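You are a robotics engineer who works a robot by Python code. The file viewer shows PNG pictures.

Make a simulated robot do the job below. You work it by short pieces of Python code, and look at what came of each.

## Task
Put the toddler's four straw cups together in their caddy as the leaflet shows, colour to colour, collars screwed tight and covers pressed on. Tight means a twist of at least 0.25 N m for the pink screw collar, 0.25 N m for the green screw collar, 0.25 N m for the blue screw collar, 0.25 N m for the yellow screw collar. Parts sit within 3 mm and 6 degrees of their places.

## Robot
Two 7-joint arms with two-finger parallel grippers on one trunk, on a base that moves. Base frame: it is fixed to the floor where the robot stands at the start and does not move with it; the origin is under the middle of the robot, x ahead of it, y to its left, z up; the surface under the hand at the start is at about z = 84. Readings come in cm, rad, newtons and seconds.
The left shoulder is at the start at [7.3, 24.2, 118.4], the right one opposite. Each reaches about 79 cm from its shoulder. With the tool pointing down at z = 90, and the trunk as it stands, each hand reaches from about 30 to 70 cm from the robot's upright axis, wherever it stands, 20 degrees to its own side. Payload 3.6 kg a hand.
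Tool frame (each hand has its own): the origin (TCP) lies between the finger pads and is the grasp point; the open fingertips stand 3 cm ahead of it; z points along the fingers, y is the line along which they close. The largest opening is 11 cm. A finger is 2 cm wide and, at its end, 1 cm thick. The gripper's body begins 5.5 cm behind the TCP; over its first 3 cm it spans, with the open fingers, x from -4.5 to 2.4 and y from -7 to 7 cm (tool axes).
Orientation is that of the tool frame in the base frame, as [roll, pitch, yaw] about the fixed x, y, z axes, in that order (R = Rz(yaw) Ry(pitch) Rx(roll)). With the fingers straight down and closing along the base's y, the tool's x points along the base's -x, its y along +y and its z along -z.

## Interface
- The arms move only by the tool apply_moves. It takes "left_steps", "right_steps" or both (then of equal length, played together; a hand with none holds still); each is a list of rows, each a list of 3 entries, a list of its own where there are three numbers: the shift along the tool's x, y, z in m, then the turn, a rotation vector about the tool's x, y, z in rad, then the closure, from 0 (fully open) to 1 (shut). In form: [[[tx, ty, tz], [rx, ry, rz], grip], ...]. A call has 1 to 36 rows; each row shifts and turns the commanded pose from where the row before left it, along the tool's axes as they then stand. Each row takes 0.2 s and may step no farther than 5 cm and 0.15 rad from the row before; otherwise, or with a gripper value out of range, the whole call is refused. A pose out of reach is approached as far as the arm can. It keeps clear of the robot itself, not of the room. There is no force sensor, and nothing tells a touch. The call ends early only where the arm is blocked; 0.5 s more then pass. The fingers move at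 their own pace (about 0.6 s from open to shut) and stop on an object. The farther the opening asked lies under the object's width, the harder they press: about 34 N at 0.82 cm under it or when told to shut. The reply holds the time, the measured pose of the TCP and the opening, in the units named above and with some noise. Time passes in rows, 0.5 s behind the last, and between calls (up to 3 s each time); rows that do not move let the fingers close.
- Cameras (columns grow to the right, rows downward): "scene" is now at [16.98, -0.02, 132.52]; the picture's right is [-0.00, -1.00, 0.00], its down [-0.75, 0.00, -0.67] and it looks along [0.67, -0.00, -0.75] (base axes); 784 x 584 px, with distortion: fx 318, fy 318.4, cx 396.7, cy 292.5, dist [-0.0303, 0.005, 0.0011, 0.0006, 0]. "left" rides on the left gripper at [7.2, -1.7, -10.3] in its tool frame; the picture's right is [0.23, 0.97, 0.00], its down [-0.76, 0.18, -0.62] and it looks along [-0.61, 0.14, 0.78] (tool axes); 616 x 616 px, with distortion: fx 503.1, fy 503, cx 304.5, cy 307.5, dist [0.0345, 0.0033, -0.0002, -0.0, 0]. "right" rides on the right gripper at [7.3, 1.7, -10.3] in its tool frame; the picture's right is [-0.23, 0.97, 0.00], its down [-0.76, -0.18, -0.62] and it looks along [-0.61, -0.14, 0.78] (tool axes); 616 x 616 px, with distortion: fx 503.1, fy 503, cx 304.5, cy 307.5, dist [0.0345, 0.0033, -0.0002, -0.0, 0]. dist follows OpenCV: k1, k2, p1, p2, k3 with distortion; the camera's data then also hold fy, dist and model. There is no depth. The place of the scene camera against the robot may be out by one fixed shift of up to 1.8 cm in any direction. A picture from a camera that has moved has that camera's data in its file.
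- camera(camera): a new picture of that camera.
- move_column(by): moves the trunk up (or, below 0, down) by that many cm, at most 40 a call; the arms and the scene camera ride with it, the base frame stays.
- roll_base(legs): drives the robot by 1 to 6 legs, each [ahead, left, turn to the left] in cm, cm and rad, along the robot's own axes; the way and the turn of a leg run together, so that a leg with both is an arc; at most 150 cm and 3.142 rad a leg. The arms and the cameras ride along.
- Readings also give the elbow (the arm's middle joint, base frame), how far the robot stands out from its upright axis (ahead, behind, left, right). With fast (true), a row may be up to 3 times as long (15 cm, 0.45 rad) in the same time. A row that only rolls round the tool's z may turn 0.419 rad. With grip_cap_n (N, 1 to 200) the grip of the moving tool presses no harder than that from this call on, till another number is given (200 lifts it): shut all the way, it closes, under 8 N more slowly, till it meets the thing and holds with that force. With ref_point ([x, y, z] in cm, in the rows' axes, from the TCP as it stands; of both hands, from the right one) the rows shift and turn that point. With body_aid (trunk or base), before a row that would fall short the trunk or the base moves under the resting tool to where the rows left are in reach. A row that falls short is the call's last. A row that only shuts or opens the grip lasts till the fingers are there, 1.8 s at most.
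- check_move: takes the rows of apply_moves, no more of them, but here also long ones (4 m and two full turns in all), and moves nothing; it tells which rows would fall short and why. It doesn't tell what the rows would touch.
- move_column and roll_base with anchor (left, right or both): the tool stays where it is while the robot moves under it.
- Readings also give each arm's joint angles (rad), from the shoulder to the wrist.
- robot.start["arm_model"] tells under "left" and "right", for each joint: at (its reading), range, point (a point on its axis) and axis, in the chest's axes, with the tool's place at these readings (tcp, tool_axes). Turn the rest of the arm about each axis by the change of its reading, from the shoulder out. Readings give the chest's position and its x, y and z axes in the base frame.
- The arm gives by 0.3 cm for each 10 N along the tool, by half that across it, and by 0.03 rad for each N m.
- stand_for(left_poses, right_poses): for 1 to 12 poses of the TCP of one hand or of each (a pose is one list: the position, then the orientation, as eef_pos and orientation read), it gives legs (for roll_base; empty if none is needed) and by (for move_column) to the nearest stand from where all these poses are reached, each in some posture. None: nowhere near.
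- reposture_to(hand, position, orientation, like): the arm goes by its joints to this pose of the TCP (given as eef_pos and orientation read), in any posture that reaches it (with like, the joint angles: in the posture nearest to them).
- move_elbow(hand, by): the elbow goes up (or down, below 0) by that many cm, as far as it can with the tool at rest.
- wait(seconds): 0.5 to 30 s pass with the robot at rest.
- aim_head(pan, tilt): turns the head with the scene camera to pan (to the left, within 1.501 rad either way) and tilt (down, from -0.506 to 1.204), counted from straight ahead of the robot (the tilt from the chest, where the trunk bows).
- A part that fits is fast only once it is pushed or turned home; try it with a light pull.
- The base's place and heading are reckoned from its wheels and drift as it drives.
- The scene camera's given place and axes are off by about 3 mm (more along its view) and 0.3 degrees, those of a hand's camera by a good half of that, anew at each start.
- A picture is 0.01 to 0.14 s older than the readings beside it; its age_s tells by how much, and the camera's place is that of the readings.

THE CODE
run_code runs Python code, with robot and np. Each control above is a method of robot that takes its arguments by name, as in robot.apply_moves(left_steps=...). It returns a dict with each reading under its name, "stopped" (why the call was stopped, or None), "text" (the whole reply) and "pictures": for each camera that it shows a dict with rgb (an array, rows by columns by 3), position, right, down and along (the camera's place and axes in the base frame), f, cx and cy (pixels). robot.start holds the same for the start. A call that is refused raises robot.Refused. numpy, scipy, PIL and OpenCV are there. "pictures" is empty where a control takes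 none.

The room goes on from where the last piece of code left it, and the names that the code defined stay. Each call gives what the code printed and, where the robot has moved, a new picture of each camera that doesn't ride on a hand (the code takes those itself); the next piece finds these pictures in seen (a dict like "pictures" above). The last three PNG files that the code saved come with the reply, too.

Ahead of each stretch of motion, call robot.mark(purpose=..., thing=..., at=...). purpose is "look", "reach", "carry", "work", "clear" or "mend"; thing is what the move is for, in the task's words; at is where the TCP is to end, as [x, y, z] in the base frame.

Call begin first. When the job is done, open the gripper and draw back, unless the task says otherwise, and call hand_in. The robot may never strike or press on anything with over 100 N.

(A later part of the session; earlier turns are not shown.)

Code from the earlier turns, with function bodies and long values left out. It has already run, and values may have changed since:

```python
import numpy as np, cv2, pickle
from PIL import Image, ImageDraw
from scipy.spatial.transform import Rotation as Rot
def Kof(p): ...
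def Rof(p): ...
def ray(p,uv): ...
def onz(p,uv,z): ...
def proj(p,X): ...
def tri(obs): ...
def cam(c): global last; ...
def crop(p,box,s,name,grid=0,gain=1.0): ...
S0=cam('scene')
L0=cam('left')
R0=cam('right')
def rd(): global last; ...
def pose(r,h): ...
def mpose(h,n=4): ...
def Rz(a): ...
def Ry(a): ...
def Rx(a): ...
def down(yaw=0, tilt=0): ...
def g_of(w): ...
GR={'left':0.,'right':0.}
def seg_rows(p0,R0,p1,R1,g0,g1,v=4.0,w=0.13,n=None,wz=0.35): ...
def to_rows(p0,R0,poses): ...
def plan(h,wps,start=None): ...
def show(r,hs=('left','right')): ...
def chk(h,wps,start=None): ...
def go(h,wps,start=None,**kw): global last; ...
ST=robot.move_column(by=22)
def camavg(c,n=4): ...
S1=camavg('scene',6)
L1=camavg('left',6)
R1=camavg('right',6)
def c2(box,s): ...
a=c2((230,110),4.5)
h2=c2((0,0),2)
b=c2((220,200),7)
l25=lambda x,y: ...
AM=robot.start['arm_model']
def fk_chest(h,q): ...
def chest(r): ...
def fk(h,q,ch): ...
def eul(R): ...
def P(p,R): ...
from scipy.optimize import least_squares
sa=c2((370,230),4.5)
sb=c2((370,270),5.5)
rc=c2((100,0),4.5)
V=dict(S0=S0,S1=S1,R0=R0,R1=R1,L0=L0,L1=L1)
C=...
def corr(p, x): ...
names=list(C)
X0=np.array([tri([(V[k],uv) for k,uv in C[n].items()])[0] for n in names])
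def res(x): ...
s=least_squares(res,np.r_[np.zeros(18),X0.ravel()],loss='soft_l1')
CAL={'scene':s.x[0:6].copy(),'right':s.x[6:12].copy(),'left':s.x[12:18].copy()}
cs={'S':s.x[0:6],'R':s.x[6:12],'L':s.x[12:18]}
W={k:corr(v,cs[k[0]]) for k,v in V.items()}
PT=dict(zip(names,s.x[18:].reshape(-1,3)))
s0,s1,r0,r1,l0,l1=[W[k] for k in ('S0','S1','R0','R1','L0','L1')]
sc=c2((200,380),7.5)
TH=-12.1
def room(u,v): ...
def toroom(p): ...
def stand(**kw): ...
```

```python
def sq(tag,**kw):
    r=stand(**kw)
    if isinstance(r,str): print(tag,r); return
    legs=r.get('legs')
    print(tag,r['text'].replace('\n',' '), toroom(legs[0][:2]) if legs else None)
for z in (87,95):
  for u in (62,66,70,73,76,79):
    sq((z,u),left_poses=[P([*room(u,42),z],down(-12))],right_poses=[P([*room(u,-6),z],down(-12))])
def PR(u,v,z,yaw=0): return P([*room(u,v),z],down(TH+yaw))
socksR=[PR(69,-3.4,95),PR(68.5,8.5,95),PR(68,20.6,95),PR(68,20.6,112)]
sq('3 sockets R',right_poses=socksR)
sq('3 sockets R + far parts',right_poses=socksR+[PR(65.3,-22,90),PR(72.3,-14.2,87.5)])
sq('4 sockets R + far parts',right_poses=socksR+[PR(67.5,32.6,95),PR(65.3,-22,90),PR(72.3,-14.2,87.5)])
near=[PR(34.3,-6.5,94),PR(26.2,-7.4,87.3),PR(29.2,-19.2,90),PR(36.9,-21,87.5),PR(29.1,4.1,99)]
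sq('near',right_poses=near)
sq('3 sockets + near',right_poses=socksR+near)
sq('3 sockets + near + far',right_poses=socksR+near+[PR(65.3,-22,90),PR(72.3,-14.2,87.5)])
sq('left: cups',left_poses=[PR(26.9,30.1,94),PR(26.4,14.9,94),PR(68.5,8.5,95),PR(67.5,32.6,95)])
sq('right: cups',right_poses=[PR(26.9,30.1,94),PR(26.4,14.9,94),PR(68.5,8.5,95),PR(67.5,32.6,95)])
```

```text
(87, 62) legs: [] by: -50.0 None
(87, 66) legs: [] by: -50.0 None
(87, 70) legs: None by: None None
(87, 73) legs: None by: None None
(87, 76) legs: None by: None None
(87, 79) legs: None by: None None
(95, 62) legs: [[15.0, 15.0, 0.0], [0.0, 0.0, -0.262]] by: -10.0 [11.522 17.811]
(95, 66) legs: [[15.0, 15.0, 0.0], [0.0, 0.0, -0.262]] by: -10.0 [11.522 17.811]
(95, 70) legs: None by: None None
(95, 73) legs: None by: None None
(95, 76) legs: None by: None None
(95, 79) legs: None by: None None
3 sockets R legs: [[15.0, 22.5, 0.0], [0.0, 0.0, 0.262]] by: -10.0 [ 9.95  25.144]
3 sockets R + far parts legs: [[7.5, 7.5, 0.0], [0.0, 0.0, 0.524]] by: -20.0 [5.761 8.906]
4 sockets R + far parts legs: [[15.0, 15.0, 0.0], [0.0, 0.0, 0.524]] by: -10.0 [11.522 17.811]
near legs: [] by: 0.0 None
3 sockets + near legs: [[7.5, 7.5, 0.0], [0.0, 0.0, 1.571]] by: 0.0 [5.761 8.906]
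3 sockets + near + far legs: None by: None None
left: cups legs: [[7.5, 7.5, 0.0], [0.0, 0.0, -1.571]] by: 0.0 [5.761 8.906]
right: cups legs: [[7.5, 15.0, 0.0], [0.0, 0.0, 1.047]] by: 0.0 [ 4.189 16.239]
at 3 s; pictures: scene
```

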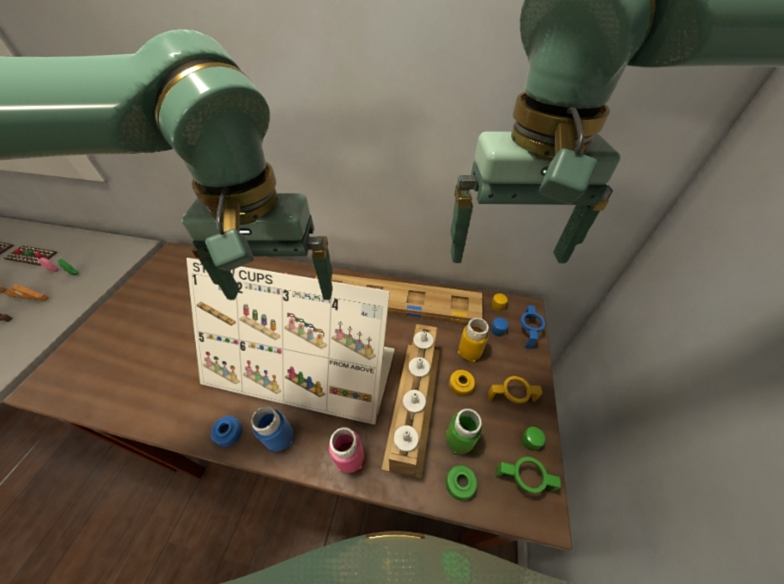

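```python
import time
def chest_at(base,hd,z):
    # base in base-frame xy, hd degrees, z chest height
    s=(z-118.66)/(140.48-118.66); x=5.48+s*(1.05-5.48); t=np.degrees(0.1484+s*(0.023-0.1484))
    if z>140.48: x=max(x,0); t=max(t,0)
    return np.array([base[0],base[1],0])+Rz(hd)@np.array([x,0,0])+[0,0,z], Rz(hd)@Ry(t)
def rodr(a,t):
    K=np.array([[0,-a[2],a[1]],[a[2],0,-a[0]],[-a[1],a[0],0]]); return np.eye(3)+np.sin(t)*K+(1-np.cos(t))*K@K
_A={h:(np.array([np.array(a)/np.linalg.norm(a) for a in AM[h]['axis']]),np.array(AM[h]['point'],float),np.array(AM[h]['at']),np.array(AM[h]['range'])) for h in AM}
_T={}
for h in AM:
    U,_,Vt=np.linalg.svd(np.array(AM[h]['tool_axes'],float).T); _T[h]=U@Vt
def fk_chest(h,q):
    A,Pn,at,_=_A[h]; R=np.eye(3); t=np.zeros(3); pts=np.empty((7,3));axs=np.empty((7,3))
    for i in range(7):
        pts[i]=R@Pn[i]+t; axs[i]=R@A[i]; Ri=rodr(A[i],q[i]-at[i]); t=t+R@(Pn[i]-Ri@Pn[i]); R=R@Ri
    return R@np.array(AM[h]['tcp'])+t,R@_T[h],pts,axs
def ikstep(h,q,ch,p,R,it=30,elb=None):
    rg=_A[h][3]; q=np.array(q,float)
    for k in range(it):
        pp,RR,pts,axs=fk(h,q,ch)
        e=np.r_[(p-pp)/30,Rot.from_matrix(R@RR.T).as_rotvec()]
        J=np.r_[np.cross(axs,pp-pts).T/30,axs.T]
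        Ji=J.T@np.linalg.inv(J@J.T+1e-4*np.eye(6)); dq=Ji@e
        if elb is not None:
            Je=np.cross(axs,pts[3]-pts).T/30; Je[:,3:]=0
            N=np.eye(7)-np.linalg.pinv(J)@J; dq+=0.7*N@Je.T@((elb-pts[3])/30)
        m=np.abs(dq).max()
        if m>.3: dq*=.3/m
        q=np.clip(q+dq,rg[:,0],rg[:,1])
        if m<1e-4: break
    pp,RR,pts,axs=fk(h,q,ch)
    return q,np.linalg.norm(p-pp),np.linalg.norm(Rot.from_matrix(R@RR.T).as_rotvec()),pts
for q4 in (0.035,0.3,0.6,1,2.513):
    q=np.array(AM['right']['at']);q[3]=q4; _,_,pts,_=fk_chest('right',q); print(q4,np.linalg.norm(pts[5]-pts[1]))
LA=np.array([49.96,0.9,110.6]);LB=np.array([59,41.9,110.6])
def segd(a,b,c,d):
    s=np.linspace(0,1,25)[:,None]; X=a+(b-a)*s; t=np.clip((X-c)@(d-c)/((d-c)@(d-c)),0,1)[:,None]
    return np.linalg.norm(X-(c+(d-c)*t),axis=1).min()
def study(h,base,hd,z,items,q0=None,ez=0.5):
    ch=chest_at(room(*base),hd+TH,z); sg=1 if h=='left' else -1
    sh=ch[0]+ch[1]@np.array([1.93,24.17*sg,0]); print(h,'shoulder',toroom(sh))
    for n,(u,v,zz,yaw) in items.items():
        p=np.array([*room(u,v),zz]);R=down(TH+yaw); w=p+[0,0,19]
        mid=(sh+w)/2; elb=mid+ch[1]@np.array([-8,25*sg,25*ez])
        out=[]
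        for seed in ([1.8,.6,-1.7,1.5,-1.9,1.9,-1.5],[1.8,.6,-1.7,1.5,-.9,-1.9,0]):
            best=None
            for q7 in (-2,0,2):
              for q5 in (0,2.5):
                s_=np.array(seed,float);s_[6]=q7; s_[4]+=q5
                q,ep,er,pts=ikstep(h,s_,ch,p,R,40,elb)
                if np.sign(q[5])==np.sign(seed[5]) and (best is None or ep+10*er<best[1]+10*best[2]-.01): best=(q,ep,er,pts)
                if best is not None and best[1]<.1 and best[2]<.01: break
              if best is not None and best[1]<.1 and best[2]<.01: break
            out.append(best)
        q,ep,er,pts=out[0] if out[0] is not None else out[1]
        print(f'{n:10s} d={np.linalg.norm(w-sh):.1f} err={ep:.1f},{er:.2f} q={np.round(q,2)} alt={None if out[1] is None else np.round(out[1][0][4:],2)} elb={np.round(toroom(pts[3]),0)},{pts[3][2]:.0f} leaf={segd(pts[3],pts[5],LA,LB):.1f}')
itR=dict(ysock=(69,-3.4,94,0),bsock=(68.5,8.5,94,0),gsock=(68,20.6,94,0),psock=(67.5,32.6,99,0),ysockH=(69,-3.4,112,0),ycup=(55.7,-7.2,93,0),yring=(45.8,-17.4,90,90),bring=(65.3,-22,90,0),gring=(29.2,-19.2,90,90),
 st1=(29.1,4.1,99,0),st1H=(29.1,4.1,109,0),st2=(36.1,4,99,0),st2H=(36.1,4,109,0),ycol=(46.5,-5.8,87.3,0),gcol=(26.2,-7.4,87.3,0),gcov=(36.9,-21,88,0),ycov=(72.3,-14.2,88,0))
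t0=time.time();study('right',(9,22),30,135,itR);print(time.time()-t0)
```

```text
0.035 60.100696489495796
0.3 60.20635906921506
0.6 59.05491752583149
1 55.46898025322174
2.513 24.203969953581478
right shoulder [24.627  3.113]
ysock      d=49.9 err=0.0,0.00 q=[ 1.47  1.22 -2.12  1.39 -1.76  1.02 -2.74] alt=[ 1.72 -1.39  1.05] elb=[ 50. -15.],131 leaf=24.5
bsock      d=49.3 err=0.0,0.00 q=[ 1.44  1.   -2.04  1.42 -1.88  1.1  -2.46] alt=[ 1.67 -1.48  1.34] elb=[53. -9.],130 leaf=18.8
gsock      d=51.6 err=0.0,0.00 q=[ 1.41  0.7  -1.98  1.28 -1.9   1.18 -2.33] alt=[ 1.89 -1.18  1.46] elb=[55. -0.],128 leaf=16.4
psock      d=54.7 err=0.0,0.00 q=[ 1.51  0.39 -1.99  1.06 -1.8   1.32 -2.33] alt=[ 2.08 -1.31  1.55] elb=[55. 10.],130 leaf=18.4
ysockH     d=45.0 err=0.0,0.00 q=[ 1.91  1.44 -2.01  1.65 -2.06  1.69 -2.93] alt=[ 0.09 -2.66  0.26] elb=[ 46. -20.],136 leaf=32.0
ycup       d=40.0 err=0.0,0.00 q=[ 1.35  1.55 -2.12  1.89 -2.15  0.94 -2.4 ] alt=[ 1.49 -1.02  1.24] elb=[ 42. -23.],133 leaf=19.9
yring      d=39.2 err=0.0,0.00 q=[ 1.06  1.75 -2.17  1.92 -2.22  0.55  2.4 ] alt=[ 1.21 -0.56 -0.47] elb=[ 37. -26.],135 leaf=28.9
bring      d=54.4 err=0.0,0.00 q=[ 1.12  1.39 -2.01  1.09 -1.32  0.83  2.95] alt=[ 1.95 -1.07  0.39] elb=[ 45. -20.],130 leaf=34.1
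gring      d=34.5 err=7.0,0.14 q=[ 1.29  2.07 -2.57  2.13 -2.86  0.48  2.81] alt=[-0.48 -0.65  1.34] elb=[ 27. -28.],137 leaf=33.7
st1        d=17.5 err=12.4,0.28 q=[ 2.03  2.57 -2.57  2.51 -2.86  1.82  3.  ] alt=[ 0.81 -1.77  2.38] elb=[ 14. -24.],123 leaf=22.6
st1H       d=8.3 err=17.9,0.40 q=[ 1.87  2.46 -2.43  2.51 -2.86  2.1   3.  ] alt=[ 0.51 -2.81 -0.42] elb=[ 16. -26.],127 leaf=24.3
st2        d=20.4 err=4.7,0.19 q=[ 0.58  1.47 -1.55  2.51 -2.86  1.48 -1.68] alt=[ 1.07 -1.59  2.22] elb=[ 43. -22.],130 leaf=13.9
st2H       d=13.4 err=8.4,0.31 q=[ 2.39  2.38 -2.57  2.51 -2.86  2.42  3.  ] alt=[ 0.26 -2.86 -0.11] elb=[ 24. -23.],118 leaf=19.3
ycol       d=37.1 err=0.0,0.00 q=[ 0.98  1.47 -2.06  2.01 -2.57  0.77 -1.84] alt=[ 1.06 -0.93  1.54] elb=[ 43. -22.],130 leaf=17.8
gcol       d=30.5 err=11.0,0.69 q=[-0.17  1.42 -1.42  2.41 -2.86  1.16 -1.33] alt=[ 0.24 -1.    2.05] elb=[ 39. -24.],127 leaf=27.4
gcov       d=38.9 err=0.0,0.00 q=[ 1.05  1.77 -2.47  1.94 -2.83  0.32 -1.66] alt=[ 0.62 -0.35  1.46] elb=[ 36. -26.],135 leaf=34.6
ycov       d=57.9 err=0.0,0.00 q=[ 1.04  1.09 -1.82  0.76 -1.4   1.    2.94] alt=[ 1.74 -1.3   0.46] elb=[ 50. -13.],125 leaf=27.3
6.199225902557373
at 3 s; pictures: none, as the robot has not moved
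```

```python
from scipy.ndimage import map_coordinates, gaussian_filter
def circ(c,r,a0=0,a1=360,n=48,R=None):
    t=np.radians(np.linspace(a0,a1,n,endpoint=(a1-a0)<360)); 
    X=np.c_[r*np.cos(t),r*np.sin(t),0*t]; T=np.c_[-np.sin(t),np.cos(t),0*t]
    if R is not None: X=X@R.T;T=T@R.T
    return np.array(c)+X,T
def line(a,b,n=12,m=0.1):
    a=np.array(a,float);b=np.array(b,float); s=np.linspace(m,1-m,n)[:,None]
    return a+(b-a)*s,np.tile((b-a)/np.linalg.norm(b-a),(n,1))
def azim(c,o,R=None):
    d=np.array(o)-np.array(c)
    if R is not None: d=R.T@d
    return np.degrees(np.arctan2(d[1],d[0])),np.hypot(d[0],d[1])
def near(c,r,o,span=75,n=20,R=None):
    a,d=azim(c,o,R); return circ(c,r,a-span,a+span,n,R)
def far(c,r,o,span=75,n=20,R=None):
    a,d=azim(c,o,R); return circ(c,r,a+180-span,a+180+span,n,R)
def sil(c,r,z0,z1,o,n=10,R=None):
    a,d=azim(c,o,R); t=np.degrees(np.arccos(min(r/d,1))); out=[]
    RR=np.eye(3) if R is None else R
    for s in (-1,1):
        e=np.array([r*np.cos(np.radians(a+s*t)),r*np.sin(np.radians(a+s*t)),0])
        out.append(line(np.array(c)+RR@(e+[0,0,z0]),np.array(c)+RR@(e+[0,0,z1]),n))
    return out
def _stack(cs): return np.vstack([c[0] for c in cs]),np.vstack([c[1] for c in cs])
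def _img(p):
    if '_f' not in p: p['_f']=[gaussian_filter(p['rgb'][...,i].astype(float),0.6) for i in range(3)]
    return p['_f']
def edges(p,X,T,k,thr=4.0):
    uv=proj(p,X); t=proj(p,X+T*0.02)-uv; t/=np.linalg.norm(t,axis=1)[:,None]+1e-12; n=np.c_[t[:,1],-t[:,0]]
    s=np.arange(-k-1,k+1.01,0.25); F=_img(p); G=0
    pr=np.zeros((3,len(uv),len(s)))
    for off in (-1,0,1):
        Q=uv[:,None,:]+n[:,None,:]*s[None,:,None]+off*t[:,None,:]
        for i in range(3): pr[i]+=map_coordinates(F[i],[Q[...,1],Q[...,0]],order=1,mode='nearest')/3
    G=np.sqrt(((pr[:,:,4:]-pr[:,:,:-4])**2).sum(0)); s2=s[2:-2]
    pk=np.zeros_like(G,bool); pk[:,1:-1]=(G[:,1:-1]>=G[:,:-2])&(G[:,1:-1]>G[:,2:])
    sc_=np.where(pk,np.sqrt(G)*np.exp(-.5*(s2/(0.8*k))**2),0); j=sc_.argmax(1); i=np.arange(len(uv))
    ok=(sc_[i,j]>0)&(G[i,j]>thr); j=np.clip(j,2,len(s2)-3)
    y0,y1,y2=G[i,j-2],G[i,j],G[i,j+2]; den=y0-2*y1+y2; d=s2[j]+0.5*np.clip(np.where(np.abs(den)>1e-9,.5*(y0-y2)/np.where(den==0,1,den),0),-1,1)
    H,Wd=p['rgb'].shape[:2]; E=uv+n*d[:,None]
    ok&=(uv[:,0]>2)&(uv[:,0]<Wd-3)&(uv[:,1]>2)&(uv[:,1]<H-3)
    if 'mask' in p:
        ok&=~p['mask'][np.clip(uv[:,1].round().astype(int),0,H-1),np.clip(uv[:,0].round().astype(int),0,Wd-1)]
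    return E,n,ok
def fit(model,x0,free,views,ks=(5,3,2,1.5),prior=None,verbose=True,thr=4.0):
    x=dict(x0)
    def mk(v): y=dict(x); y.update(zip(free,v)); return y
    for k in ks:
        obs=[edges(p,*_stack(model(x,p)),k,thr) for p in views]
        def f(v):
            y=mk(v); r=[]
            for p,(E,n,ok) in zip(views,obs):
                X,_=_stack(model(y,p)); r.append((((proj(p,X)-E)*n).sum(1))[ok])
            if prior: r.append(np.array([(y[a]-x0[a])/sd*0.4 for a,sd in prior.items()]))
            return np.concatenate(r)
        s=least_squares(f,[x[a] for a in free],loss='cauchy',f_scale=max(0.4,k/4),diff_step=None,x_scale=1.0)
        x=mk(s.x)
    r=s.fun; 
    try: sd=np.sqrt(np.diag(np.linalg.inv(s.jac.T@s.jac)))*0.5
    except Exception: sd=np.zeros(len(free))
    if verbose: print(' '.join(f'{a}={x[a]:.3f}(±{e:.2f})' for a,e in zip(free,sd)),f'| n={len(r)} med={np.median(np.abs(r)):.2f} in={np.mean(np.abs(r)<1):.2f}')
    return x
def overlay(p,curves,name=None,pad=15,size=900,gain=1.0,box=None):
    X,_=_stack(curves); uv=proj(p,X); H,Wd=p['rgb'].shape[:2]
    if box is None:
        m=(uv[:,0]>-20)&(uv[:,0]<Wd+20)&(uv[:,1]>-20)&(uv[:,1]<H+20); w=uv[m]
        box=(int(max(0,w[:,0].min()-pad)),int(max(0,w[:,1].min()-pad)),int(min(Wd,w[:,0].max()+pad)),int(min(H,w[:,1].max()+pad)))
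    s=size/max(box[2]-box[0],box[3]-box[1]); im=crop(p,box,s,None,20,gain); d=ImageDraw.Draw(im)
    for u,v in uv:
        x,y=(u+.5-box[0])*s,(v+.5-box[1])*s; d.ellipse([x-1.5,y-1.5,x+1.5,y+1.5],fill=(255,0,0))
    if name: im.save(name)
    return im
def side(ims,name):
    w=sum(i.width for i in ims);h=max(i.height for i in ims); o=Image.new('RGB',(w,h));x=0
    for i in ims: o.paste(i,(x,0));x+=i.width
    o.save(name)
def cupm(x,p):
    o=p['position']; c=np.array([x['x'],x['y'],x['z']]); Z=lambda h:c+[0,0,h]
    return [circ(Z(x['H']),x['ro']),circ(Z(x['H']),x['ri']),near(Z(x['hs']),x['ro'],o,60),near(Z(x['hf']),x['rb'],o,70)]+sil(c,x['rb'],x['hf']+.5,x['hs']-.3,o)
cup0=dict(x=52.93,y=-18.73,z=84.2,H=11.3,ro=2.2,ri=1.9,hs=8.6,hf=1.0,rb=2.8)
cy=fit(cupm,cup0,['x','y','H','ro','ri','hs','hf','rb'],[r0,r1,s0,s1],ks=(3,2,1.5))
side([overlay(p,cupm(cy,p),size=650) for p in (r0,r1,s0)],'a.png')
```

```text
x=52.939(±0.02) y=-18.765(±0.01) H=11.431(±0.03) ro=2.217(±0.01) ri=1.829(±0.01) hs=8.670(±0.03) hf=1.051(±0.05) rb=2.914(±0.01) | n=620 med=0.25 in=0.96
at 3 s; pictures: a.png
```

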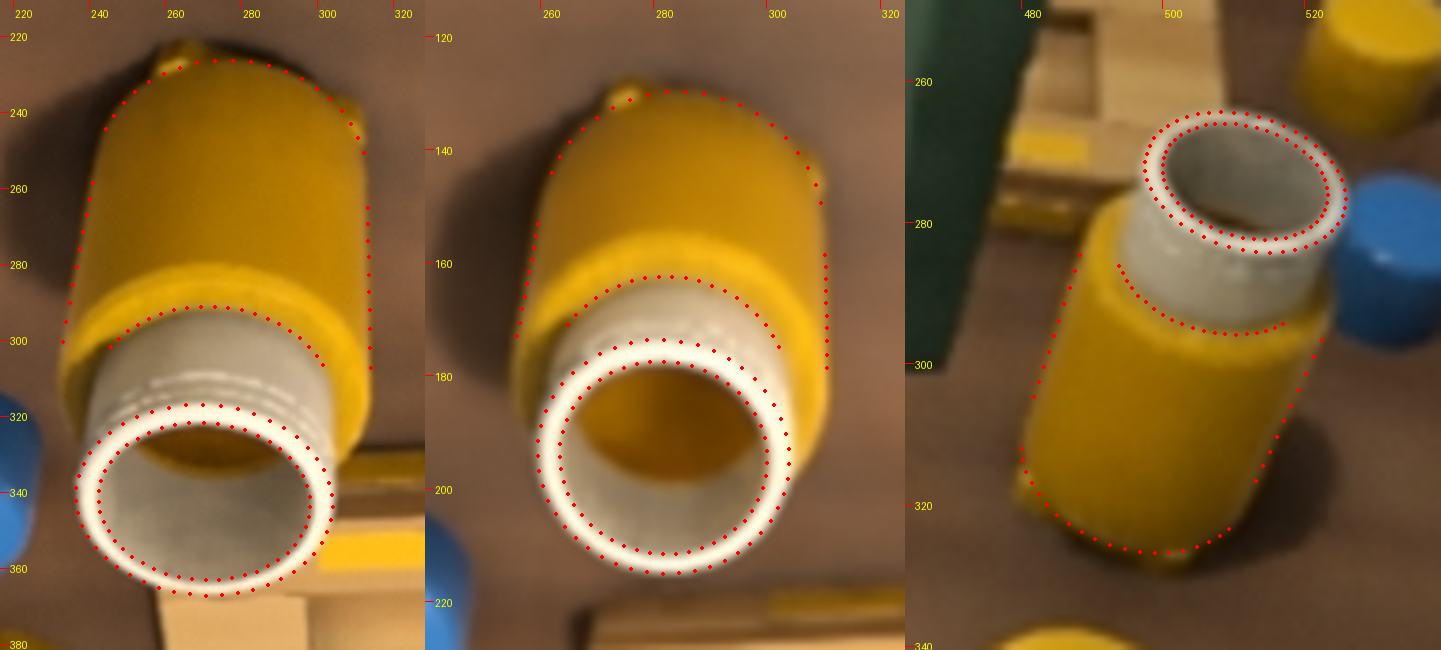

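```python
CUP={'yellow':cy}
for n,xy in dict(pink=(28.9,9.0),blue=(32.55,23.75),green=(32.15,-13.5)).items():
    CUP[n]=fit(cupm,dict(cy,x=xy[0],y=xy[1]),['x','y','z'],[s0,s1],ks=(3,2,1.5))
def foot(x,yaw,a=2.25):
    c=np.array([x['x'],x['y'],x['z']]); out=[]
    for k in range(4):
        R=Rz(yaw+90*k)
        out.append(line(c+R@[a,a,0],c+R@[a,a,x['hf']],3,0))
    return out
ims=[]
for n in ('pink','blue','green'):
    x=CUP[n]; uv=proj(s0,[x['x'],x['y'],85])[0].astype(int); box=(uv[0]-35,uv[1]-35,uv[0]+35,uv[1]+35)
    ims.append(crop(s0,box,8,None,10,gain=1.6)); print(n,box)
side(ims,'a.png')
for n,uvs in dict(yellowR0=(r0,[b(300,200),b(640,330)]),pinkS1=(s1,[sc(1044,673),sc(1205,652)]),blueS1=(s1,[sc(685,467)]),greenS0=(s0,[sa(508,1000)])).items():
    x=CUP[n[:-2]]
    for uv in uvs[1]:
        q=onz(uvs[0],uv,85.2)-[x['x'],x['y'],0]; print(n,np.hypot(q[0],q[1]),(np.degrees(np.arctan2(q[1],q[0]))-45+45)%90-45)
```

```text
x=28.759(±0.03) y=8.959(±0.02) z=84.306(±0.09) | n=307 med=0.24 in=0.92
x=32.638(±0.02) y=23.760(±0.03) z=84.223(±0.06) | n=306 med=0.18 in=0.98
x=32.020(±0.03) y=-13.424(±0.02) z=84.327(±0.07) | n=309 med=0.18 in=0.96
pink (np.int64(292), np.int64(424), np.int64(362), np.int64(494))
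blue (np.int64(192), np.int64(394), np.int64(262), np.int64(464))
green (np.int64(454), np.int64(397), np.int64(524), np.int64(467))
yellowR0 2.9529400549668248 -36.1587679801093
yellowR0 2.9215005400238168 -37.09951773651062
pinkS1 2.957529912269379 7.836730667545112
pinkS1 2.9941341152450036 6.3429221119689885
blueS1 2.9485230719067004 21.168723369032534
greenS0 2.89503433366027 15.139868788670384
at 3 s; pictures: a.png
```

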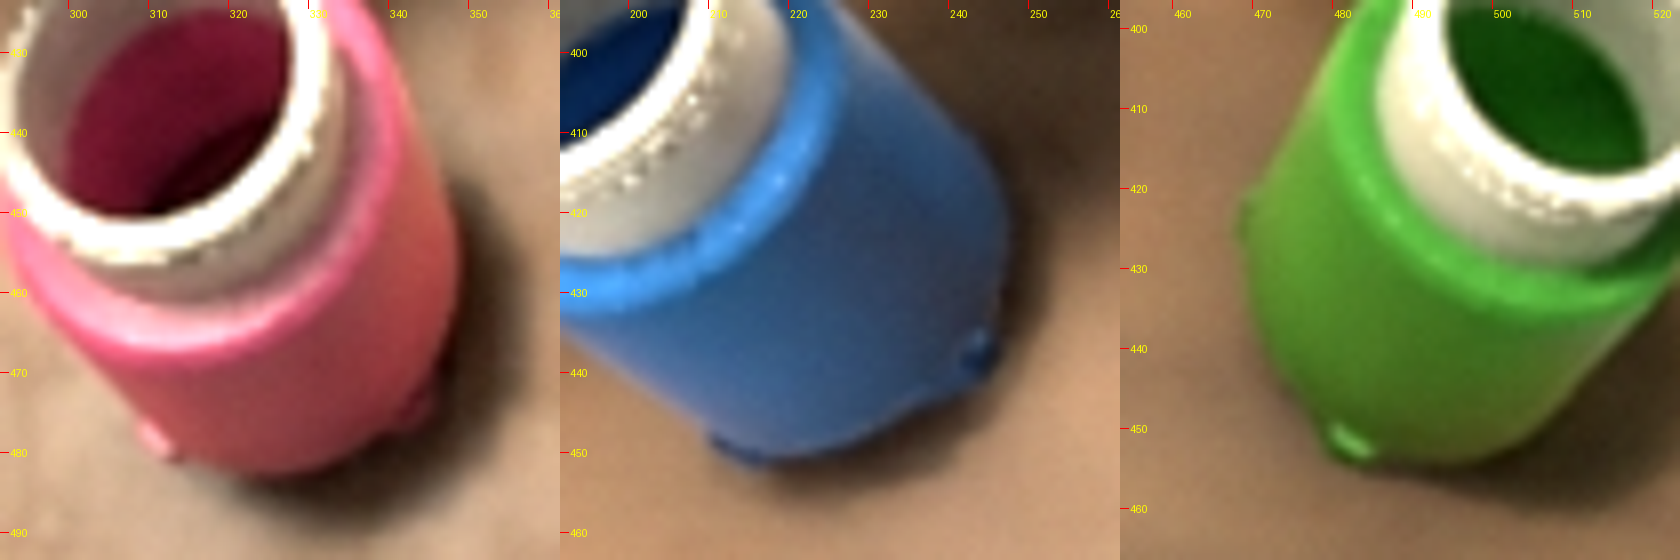

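```python
def ik_alt(h,ch,p,R,ez=0.3,ex=-8):
    sg=1 if h=='left' else -1
    sh=ch[0]+ch[1]@np.array([1.93,24.17*sg,0]); w=p-R[:,2]*19; elb=(sh+w)/2+ch[1]@np.array([ex,25*sg,25*ez])
    best=None
    for q7 in (1,-1,2.5):
        for q5 in (1.2,0,2.2):
            q,ep,er,pts=ikstep(h,[1.5,.8,-1.8,1.6,q5,-1.4,q7],ch,p,R,60,elb)
            if q[5]<0 and (best is None or ep+10*er<best[1]+10*best[2]-.01): best=(q,ep,er,pts)
            if best is not None and best[1]<.05 and best[2]<.005: return best
    return best
def study(h,base,hd,z,items,ez=0.3):
    ch=chest_at(room(*base),hd+TH,z); sg=1 if h=='left' else -1
    sh=ch[0]+ch[1]@np.array([1.93,24.17*sg,0]); print(h,'shoulder',toroom(sh))
    for n,(u,v,zz,yaw) in items.items():
        p=np.array([*room(u,v),zz]);R=down(TH+yaw); b_=ik_alt(h,ch,p,R,ez)
        if b_ is None: print(n,'none'); continue
        q,ep,er,pts=b_
        print(f'{n:8s} d={np.linalg.norm(p+[0,0,19]-sh):.1f} err={ep:.1f},{er:.2f} q={np.round(q,2)} elb={np.round(toroom(pts[3]),0)},{pts[3][2]:.0f} leaf={segd(pts[3],pts[5],LA,LB):.1f}')
ch=chest(ST)
for z in (106,93,120):
    print(z,ik_alt('left',ch,np.array([28.8,9,z]),down(7))[:3])
itL=dict(psock=(67.5,32.6,94,0),psockH=(67.5,32.6,112,0),gsock=(68,20.6,100,0),bsock=(68.5,8.5,94,0),bscrew1=(68.5,8.5,99,90),bscrew2=(68.5,8.5,99,-110),pring=(63,45,90,0),ppart=(58,45,87.3,0),st1=(29.1,4.1,99,-20),st1H=(29.1,4.1,110,-20),st3=(43.4,4.1,99,0),over=(48,25,124,0))
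study('left',(6,18),-34,132,itL)
study('right',(6,18),-34,132,dict(gcup=(34.3,-6.5,93,27),gring=(29.2,-19.2,90,-90),gring2=(29.2,-19.2,90,90),gcol=(26.2,-7.4,87.3,0),gcov=(36.9,-21,88,0)))
study('right',(6,18),34,132,dict(ysock=(69,-3.4,94,0),yscrew1=(69,-3.4,99,110),yscrew2=(69,-3.4,99,-90),gsock=(68,20.6,94,0),ycup=(55.7,-7.2,93,-25),yring=(45.8,-17.4,90,90),bring=(65.3,-22,90,0),st4=(50,4.2,99,0),st4H=(50,4.2,110,0),ycol=(46.5,-5.8,87.3,0),ycov=(72.3,-14.2,88,0)))
```

```text
106 (array([ 1.201,  0.54 , -1.724,  2.15 ,  1.642, -1.771,  2.331]), np.float64(1.3479604963366803e-07), np.float64(2.7180381954942617e-09))
93 (array([ 0.735,  0.494, -1.538,  1.826,  1.254, -1.694,  2.026]), np.float64(1.9260132099937345e-07), np.float64(4.17511390521221e-09))
120 (array([ 1.925,  0.484, -1.952,  2.295,  2.065, -1.438,  2.275]), np.float64(1.069765823059841e-07), np.float64(3.3764044965064736e-09))
left shoulder [23.409 35.411]
psock    d=48.0 err=0.0,0.00 q=[ 1.42  1.18 -1.9   1.49  1.86 -1.22  1.27] elb=[50. 51.],128 leaf=14.0
psockH   d=44.2 err=0.0,0.00 q=[ 2.26  1.26 -2.37  1.69  2.21 -1.61  1.42] elb=[48. 54.],137 leaf=25.0
gsock    d=48.7 err=0.0,0.00 q=[ 1.59  0.93 -1.92  1.46  1.98 -1.4   1.52] elb=[54. 43.],130 leaf=18.3
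bsock    d=55.8 err=0.0,0.00 q=[ 1.4   0.51 -1.79  0.97  1.97 -1.38  1.47] elb=[53. 30.],124 leaf=13.8
bscrew1  d=54.3 err=0.0,0.08 q=[ 1.57  0.55 -1.96  1.09  2.11 -1.38  3.  ] elb=[54. 31.],129 leaf=17.9
bscrew2  d=54.3 err=0.0,0.00 q=[ 1.52  0.56 -1.84  1.09  2.05 -1.45 -0.37] elb=[54. 32.],128 leaf=17.2
pring    d=46.7 err=0.0,0.00 q=[ 1.2   1.44 -1.86  1.56  1.77 -0.99  1.01] elb=[45. 58.],128 leaf=9.3
ppart    d=44.1 err=0.0,0.00 q=[ 1.05  1.47 -1.83  1.7   1.57 -0.86  1.15] elb=[44. 58.],128 leaf=5.4
st1      d=34.7 err=0.0,0.00 q=[ 1.29  0.26 -1.76  2.11  1.72 -1.84  2.72] elb=[50. 24.],121 leaf=9.8
st1H     d=32.0 err=0.0,0.00 q=[ 1.98  0.16 -1.95  2.22  2.03 -1.32  2.59] elb=[49. 21.],141 leaf=26.0
st3      d=39.7 err=0.0,0.00 q=[ 1.46  0.5  -1.82  1.9   1.77 -1.57  2.51] elb=[54. 30.],126 leaf=9.8
over     d=28.9 err=0.0,0.00 q=[ 2.86  1.1  -2.52  2.34  2.57 -1.72  2.08] elb=[45. 54.],146 leaf=32.4
right shoulder [-3.622 -4.664]
gcup     d=42.8 err=0.0,0.00 q=[ 1.23  0.35 -1.73  1.76  1.61 -1.63  0.91] elb=[ 15. -27.],119 leaf=23.0
gring    d=42.6 err=0.0,0.00 q=[ 1.18  0.69 -1.72  1.77  1.53 -1.46  2.59] elb=[  6. -32.],120 leaf=36.3
gring2   d=42.6 err=0.0,0.00 q=[ 1.18  0.69 -1.72  1.77  1.53 -1.46 -0.55] elb=[  6. -32.],120 leaf=36.3
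gcol     d=39.4 err=0.0,0.00 q=[ 0.9   0.53 -1.6   1.91  1.34 -1.71  1.38] elb=[  6. -27.],113 leaf=29.6
gcov     d=50.3 err=0.0,0.00 q=[ 1.21  0.46 -1.73  1.36  1.63 -1.38  0.8 ] elb=[ 12. -29.],119 leaf=34.6
right shoulder [23.409  0.589]
ysock    d=49.5 err=0.0,0.00 q=[ 1.42  1.28 -1.92  1.41  1.92 -1.18  1.05] elb=[ 49. -17.],128 leaf=24.6
yscrew1  d=47.8 err=0.0,0.00 q=[ 1.7   1.34 -2.1   1.5   1.98 -1.3  -0.81] elb=[ 48. -19.],131 leaf=25.9
yscrew2  d=47.8 err=0.0,0.00 q=[ 1.64  1.35 -2.02  1.5   1.97 -1.32  2.68] elb=[ 48. -19.],131 leaf=25.9
gsock    d=52.4 err=0.0,0.00 q=[ 1.4   0.74 -1.81  1.23  1.91 -1.34  1.49] elb=[54. -2.],125 leaf=15.1
ycup     d=38.7 err=0.0,0.00 q=[ 1.18  1.61 -1.83  1.94  1.57 -1.06  1.75] elb=[ 42. -25.],130 leaf=19.9
yring    d=36.7 err=0.0,0.00 q=[ 1.01  1.84 -2.03  2.03  1.25 -0.64 -0.39] elb=[ 36. -28.],134 leaf=28.9
bring    d=52.8 err=0.0,0.00 q=[ 1.15  1.5  -1.92  1.2   2.15 -0.92  0.41] elb=[ 44. -23.],129 leaf=35.2
st4      d=30.2 err=0.0,0.00 q=[ 1.52  1.47 -1.99  2.29  1.58 -1.4   1.89] elb=[ 45. -22.],130 leaf=10.4
st4H     d=27.0 err=0.0,0.00 q=[ 1.74  1.58 -1.78  2.41  2.05 -1.8   1.99] elb=[ 43. -24.],132 leaf=19.8
ycol     d=35.0 err=0.0,0.00 q=[ 0.95  1.53 -1.91  2.1   1.08 -0.88  1.72] elb=[ 43. -24.],129 leaf=17.8
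ycov     d=56.8 err=0.0,0.00 q=[ 1.07  1.19 -1.72  0.88  2.17 -1.08  0.48] elb=[ 49. -16.],124 leaf=28.9
at 3 s; pictures: none, as the robot has not moved
```

```python
q0=np.array(ST['left_joint angles']); q1=ik_alt('left',ch,np.array([28.8,9,107]),down(7))[0]
for s_ in np.linspace(0,1,11):
    p,R,pts,_=fk('left',q0+(q1-q0)*s_,ch); print(round(s_,1),p,R[:,2],pts[5], p+R@[7.2,-1.7,-10.3])
```

```text
0.0 [ 38.461  14.458 125.902] [-0.003  0.001 -1.   ] [ 38.522  14.45  144.901] [ 31.294  12.753 136.224]
0.1 [ 34.509   8.048 124.886] [-0.192 -0.303 -0.933] [ 38.159  13.807 142.619] [ 30.573   7.448 136.926]
0.2 [ 31.373   1.995 126.379] [-0.33  -0.589 -0.738] [ 37.639  13.185 140.397] [ 32.166   3.266 138.972]
0.3 [ 30.575  -2.896 129.278] [-0.337 -0.815 -0.472] [ 36.968  12.585 138.246] [ 36.278   1.295 139.801]
0.4 [ 32.571  -6.076 131.579] [-0.189 -0.952 -0.242] [ 36.155  12.006 136.178] [ 40.875   1.665 137.23 ]
0.5 [ 36.38   -7.301 131.377] [ 0.062 -0.987 -0.148] [ 35.208  11.45  134.201] [ 42.955   3.543 131.414]
0.6 [ 39.995  -6.599 127.873] [ 0.309 -0.922 -0.234] [ 34.135  10.916 132.327] [ 40.92    5.668 124.794]
0.7 [ 41.379  -4.192 121.8  ] [ 0.444 -0.768 -0.461] [ 32.947  10.405 130.562] [ 35.747   7.03  120.022]
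0.8 [ 39.492  -0.445 115.054] [ 0.413 -0.545 -0.73 ] [ 31.653   9.917 128.915] [ 29.877   7.302 117.944]
0.9 [ 34.768   4.151 109.712] [ 0.237 -0.278 -0.931] [ 30.266   9.452 127.393] [ 25.149   6.861 117.519]
1.0 [ 28.8   9.  107. ] [ 0.  0. -1.] [ 28.797   9.01  125.999] [ 21.861   6.435 117.3  ]
at 3 s; pictures: none, as the robot has not moved
```

```python
CMD={}; LOG=[]
def sync(r,hs=('left','right')):
    global ST; ST=r
    for h in hs: CMD[h]=pose(r,h)
sync(ST)
def plan(h,wps,start=None):
    p,R=start if start is not None else CMD[h]
    p0,R0=p,R; g=GR[h]; poses=[]
    for wp in wps:
        q=np.array(wp.get('p',p),float)+np.array(wp.get('d',[0,0,0]),float); Q=wp.get('R',R); g1=wp.get('g',g)
        poses+=seg_rows(p,R,q,Q,wp.get('g0',g),g1,v=wp.get('v',4.0),w=wp.get('w',0.13),n=wp.get('n'))
        p,R,g=q,Q,g1
    return p0,R0,poses
def chk(h,wps,start=None):
    p0,R0,poses=plan(h,wps,start)
    rows=to_rows(p0,R0,poses)
    r=robot.check_move(**{h+'_steps':rows}); print(len(rows),'rows:',r['text']); return r
def dev(r,h):
    p,R=pose(r,h); return p-CMD[h][0], Rot.from_matrix(R@CMD[h][1].T).as_rotvec()
def rep(r,hs):
    print('t',r['time_s'],'stopped',r['stopped'],'chest',r['chest position'])
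    for h in hs:
        d=dev(r,h); print(' ',h,r[h+'_eef_pos'],'dev',d[0],d[1],'w',r[h+'_gripper_width'],'q',r[h+'_joint angles'],'elb',np.round(toroom(r[h+'_elbow'])),r[h+'_elbow'][2])
def go(h,wps,**kw):
    global ST
    p0,R0,poses=plan(h,wps); rows=to_rows(p0,R0,poses)
    for i in range(0,len(rows),36):
        r=robot.apply_moves(**{h+'_steps':rows[i:i+36]},**kw); ST=r; j=min(i+36,len(rows))-1
        GR[h]=rows[j][2]; CMD[h]=(poses[j][0],poses[j][1]); LOG.append((h,CMD[h],{k:v for k,v in r.items() if k!='pictures'}))
        if r['stopped'] or 'short' in r['text']: print(r['text']); break
    rep(r,(h,)); return r
def shot(c,n=4):
    p=camavg(c,n); q=corr(p,CAL[c]); q['raw']={k:p[k] for k in ('position','right','down','along')}; q['cam']=c
    if c!='scene': q['cmd']=CMD[c]; q['meas']=pose(ST,c)
    return q
x=CUP['pink']
wps=[dict(p=[x['x'],x['y'],103],R=down(27),g=g_of(8.6))]
r=chk('left',wps+[dict(d=[0,0,-10.5])])
if 'short' not in r['text']:
    robot.mark(purpose='reach',thing='pink cup',at=[x['x'],x['y'],92.6])
    go('left',wps); print(ST['text'])
    La=shot('left'); crop(La,(0,0,616,616),2,'a.png',50)
```

```text
10 rows: every row is in reach
t 5.6 stopped None chest [0.87, -0.01, 140.74]
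  left [28.78, 9.21, 103.17] dev [0.021 0.251 0.17 ] [ 0.002 -0.     0.001] w 8.61 q [1.286, 0.497, -1.909, 2.093, -2.522, 1.56, -1.421] elb [21. 42.] 131.09
time_s: 5.6
left_eef_pos: [28.78, 9.21, 103.17]
left_orientation: [3.14, 0.001, -2.669]
left_gripper_width: 8.61
left_joint angles: [1.286, 0.497, -1.909, 2.093, -2.522, 1.56, -1.421]
left_elbow: [29.75, 36.29, 131.09]
right_eef_pos: [39.03, -13.08, 131.83]
right_orientation: [-3.141, -0.002, 3.141]
right_gripper_width: 11.0
right_joint angles: [2.046, 0.607, -1.787, 1.92, -1.772, 1.806, -2.45]
right_elbow: [27.69, -39.77, 151.85]
left joints allow a turn about the tool's z of: [2.094, -4.712]
trunk travel left (down, up): [-52.0, 24.3]
robot x, y, heading: [-0.14, -0.37, -0.005]
stands out: [44.9, 27.8, 43.4, 46.3]
chest position: [0.87, -0.01, 140.74]
chest axes: [[0.9998, 0.0, -0.0223], [0.0, 1.0, 0.0001], [0.0223, -0.0001, 0.9998]]
head pan, tilt: [-0.002, 0.841]
at 6 s; pictures: scene, a.png
```

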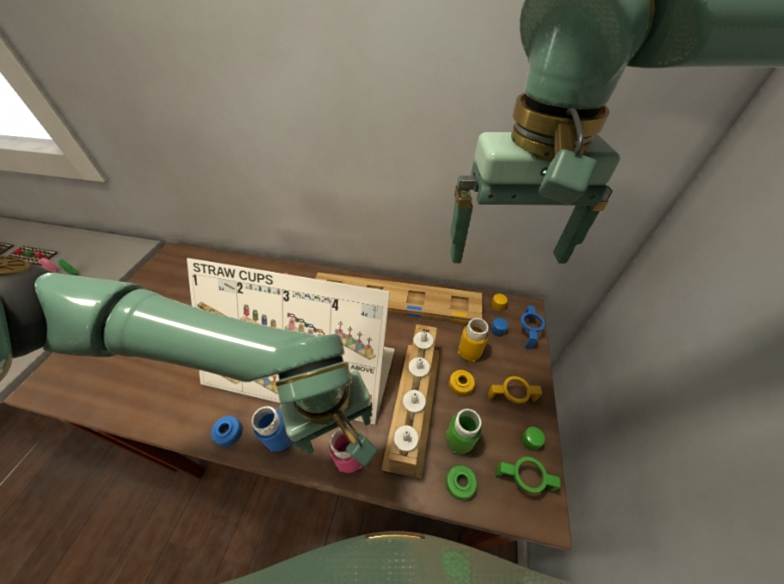

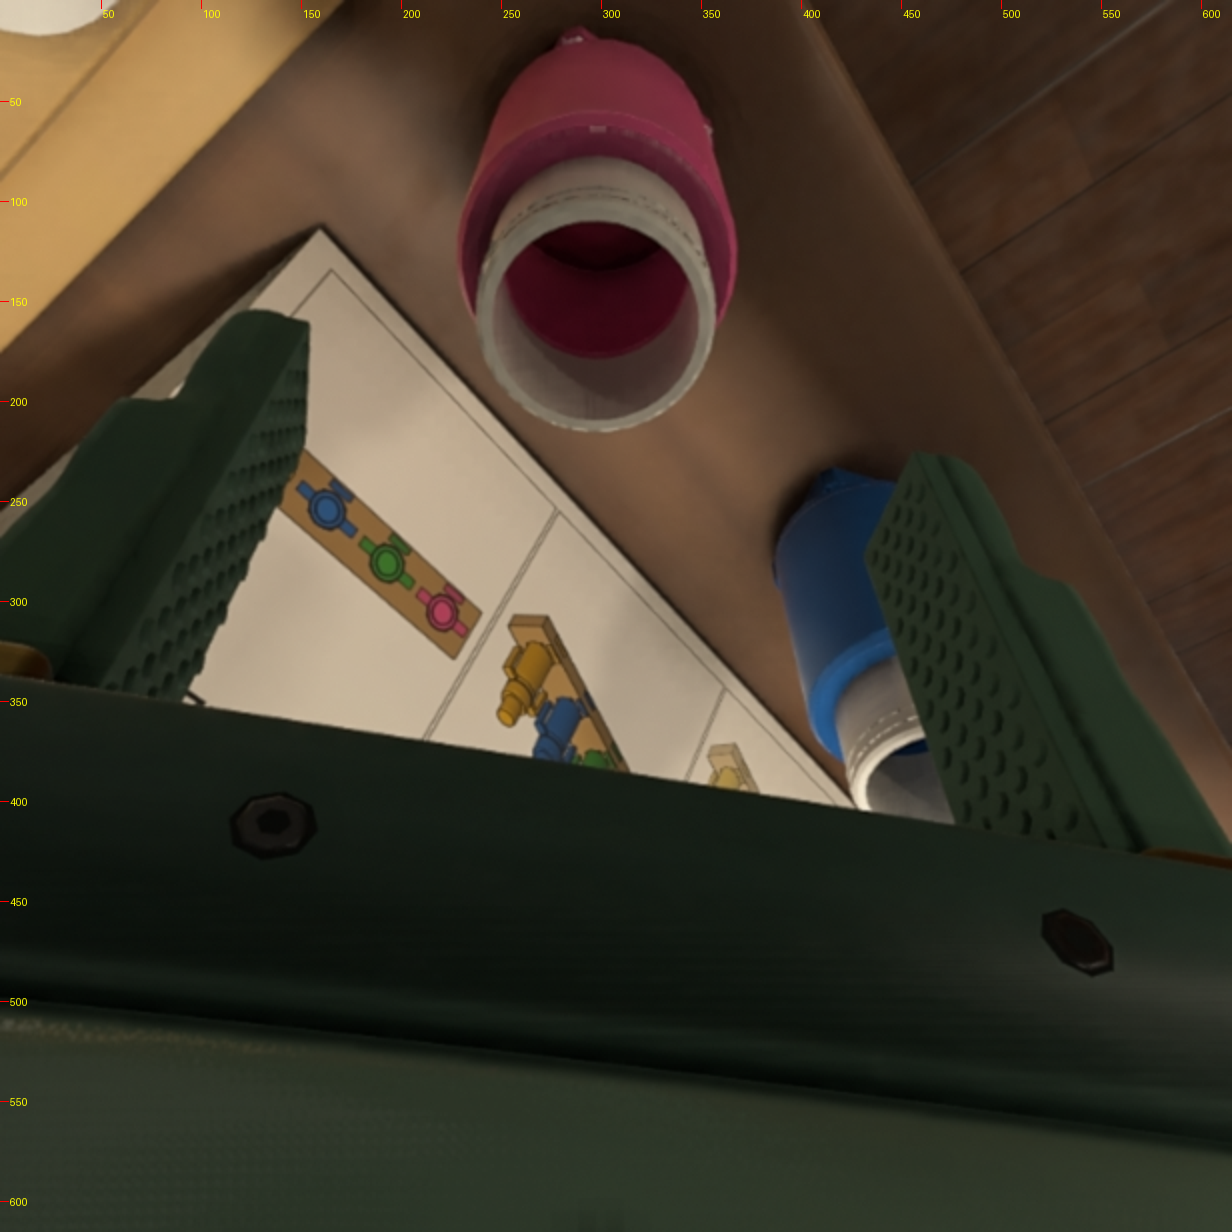

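```python
def mount(p,r,h):
    t,R=pose(r,h); raw=p.get('raw',p); return R.T@(np.array(raw['position'])-t), R.T@Rof(raw)
ms=[mount(L0,robot.start,'left'),mount(La,ST,'left'),mount(R0,robot.start,'right')]
for m in ms: print(m[0],m[1].T.ravel())
print(La['raw'])
x=fit(cupm,CUP['pink'],['x','y','z'],[La],ks=(8,4,2))
x2=fit(cupm,x,['x','y','z','ro','ri','rb','hs','hf'],[La,s0,s1],ks=(3,2))
overlay(La,cupm(x,La),'a.png',gain=1.5)
print(CUP['pink'])
```

```text
[  7.238  -1.881 -10.522] [ 0.228  0.974 -0.002 -0.763  0.178 -0.621 -0.605  0.143  0.784]
[  7.386  -1.863 -10.47 ] [ 0.227  0.974  0.001 -0.76   0.177 -0.625 -0.609  0.141  0.781]
[  7.301   1.69  -10.361] [-0.227  0.974  0.001 -0.762 -0.178 -0.623 -0.606 -0.142  0.782]
{'position': array([ 23.05,   4.17, 113.63]), 'right': array([-0.645,  0.764,  0.001]), 'down': array([0.596, 0.503, 0.626]), 'along': array([ 0.478,  0.404, -0.78 ])}
x=28.929(±0.01) y=8.754(±0.01) z=84.098(±0.02) | n=145 med=0.57 in=0.72
x=29.082(±0.04) y=8.880(±0.03) z=83.722(±0.13) ro=2.244(±0.02) ri=1.950(±0.01) rb=2.998(±0.02) hs=8.467(±0.05) hf=0.817(±0.11) | n=459 med=0.64 in=0.63
{'x': np.float64(28.758742174474783), 'y': np.float64(8.959135174348502), 'z': np.float64(84.30623799245129), 'H': np.float64(11.430800750517315), 'ro': np.float64(2.2167285004228847), 'ri': np.float64(1.8287929029120413), 'hs': np.float64(8.670334882050025), 'hf': np.float64(1.0512271724493356), 'rb': np.float64(2.9135447700355614)}
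at 6 s; pictures: a.png
```

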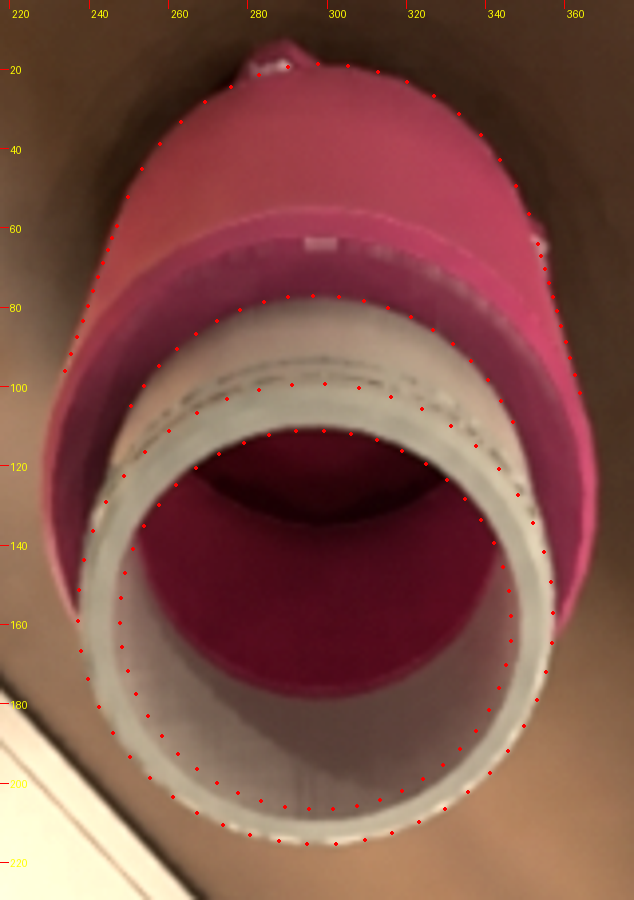

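```python
cup0=dict(cy,ri=1.9,ro=2.2,rb=2.9)
go('left',[dict(p=[28.9,8.72,92.6],v=3.0),dict(g=g_of(5.1),g0=g_of(5.1),n=1)])
```

```text
t 7.4 stopped None chest [0.88, -0.0, 140.74]
  left [28.81, 8.79, 92.73] dev [-0.09  0.07  0.13] [0.002 0.001 0.001] w 5.68 q [1.084, 0.417, -1.977, 1.805, -2.609, 1.361, -1.424] elb [20. 40.] 125.19
at 7 s; pictures: scene
```

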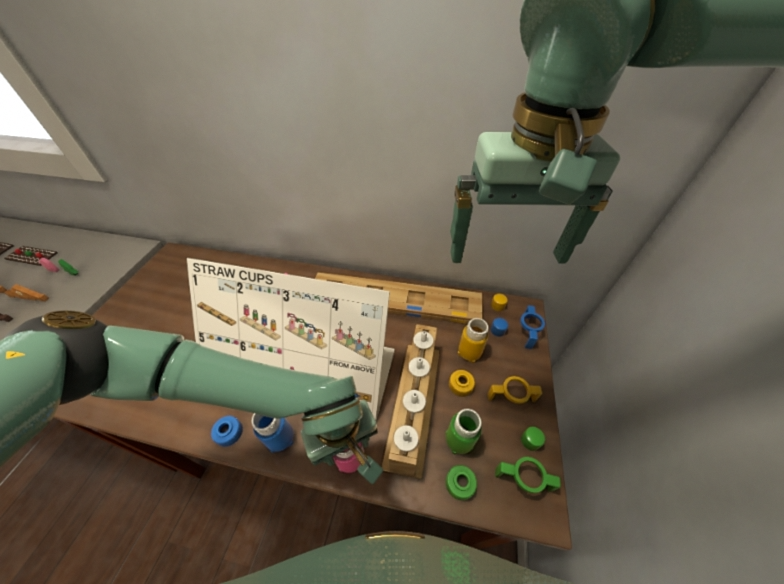

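```python
Lb=shot('left')
robot.mark(purpose='carry',thing='pink cup',at=[72.8,17.7,94])
wps=[dict(d=[0,0,8],v=3.5),dict(p=[31,14,116],R=down(38)),dict(p=[38,30,125],R=down(56))]
r=chk('left',wps)
if 'short' not in r['text']:
    go('left',wps)
    Lc=shot('left')
    side([crop(Lb,(0,0,616,616),1.3,None,50,1.3),crop(Lc,(0,0,616,616),1.3,None,50,1.3)],'a.png')
```

```text
13 rows: every row is in reach
t 11.1 stopped None chest [0.84, 0.05, 140.69]
  left [37.83, 30.08, 125.15] dev [-0.17  0.08  0.15] [-0.002 -0.002 -0.002] w 5.68 q [1.812, 1.141, -1.714, 2.073, -2.082, 1.916, -1.861] elb [ 7. 54.] 143.62
at 11 s; pictures: scene, a.png
```

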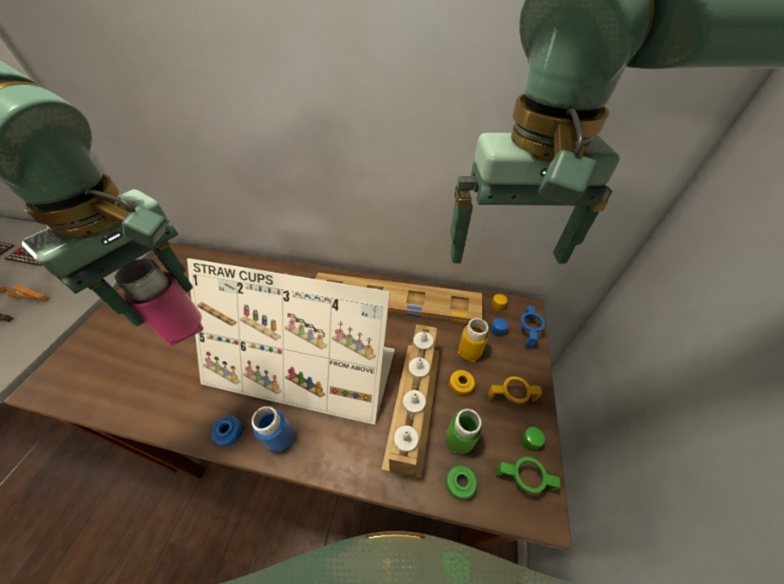

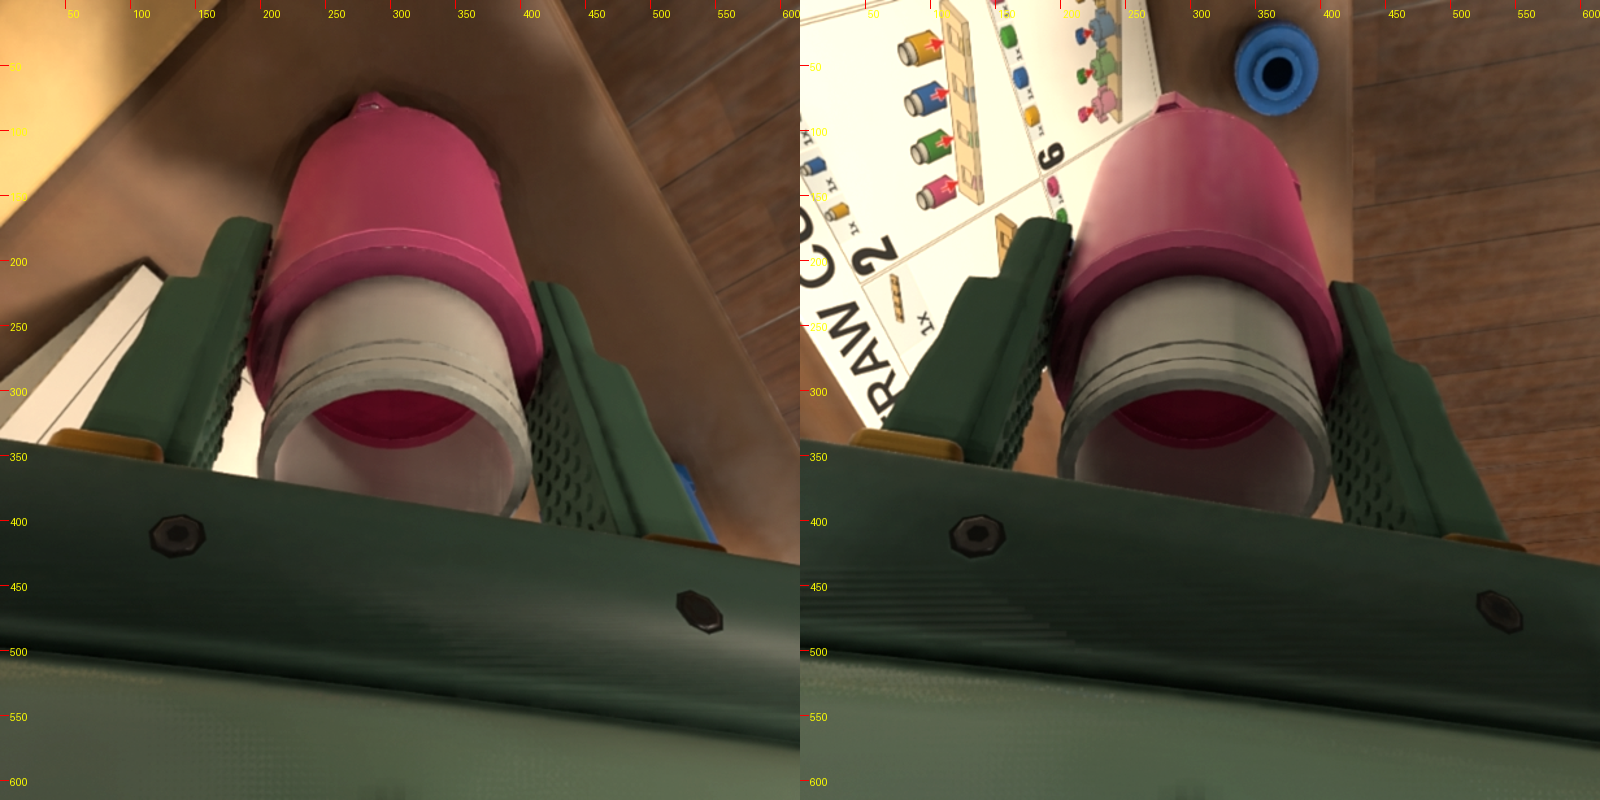

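```python
def roll_to(u,v,hd,order='tr'):
    global ST
    x,y,h=ST['robot x, y, heading']; t=room(u,v); H=np.radians(hd+TH)
    d=np.array([t[0]-x,t[1]-y,0]); turn=[0,0,float(H-h)]
    if order=='tr': legs=[(Rz(-np.degrees(h))@d)[:2].tolist()+[0],turn]
    elif order=='rt': legs=[turn,(Rz(-np.degrees(H))@d)[:2].tolist()+[0]]
    else: legs=[turn]
    print(legs)
    r=robot.roll_base(legs=legs); sync(r); print(r['text']); return r
S2=shot('scene')
roll_to(6,18,-34)
S3=shot('scene'); Ld=shot('left'); Rd=shot('right')
side([crop(Ld,(0,0,616,616),1.3,None,50,1.0),crop(Rd,(0,0,616,616),1.3,None,50,1.0)],'a.png')
```

```text
[[9.696149718908833, 16.76107694384897, 0], [0, 0, -0.7995967851693859]]
time_s: 14.9
left_eef_pos: [57.58, 10.38, 125.16]
left_orientation: [-3.14, -0.002, -2.977]
left_gripper_width: 5.68
left_joint angles: [1.812, 1.141, -1.714, 2.072, -2.082, 1.916, -1.861]
left_elbow: [59.41, 39.41, 143.58]
right_eef_pos: [27.15, -20.29, 131.76]
right_orientation: [3.139, 0.0, 2.333]
right_gripper_width: 11.0
right_joint angles: [2.044, 0.609, -1.787, 1.92, -1.772, 1.805, -2.45]
right_elbow: [-0.19, -29.88, 152.27]
trunk travel left (down, up): [-52.1, 24.2]
robot x, y, heading: [9.86, 17.18, -0.809]
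stands out: [44.9, 31.0, 58.1, 46.3]
chest position: [10.31, 16.37, 140.71]
chest axes: [[0.69, -0.7235, -0.0222], [0.7237, 0.6901, 0.0001], [0.0153, -0.0161, 0.9998]]
head pan, tilt: [-0.002, 0.841]
at 15 s; pictures: scene, a.png
```

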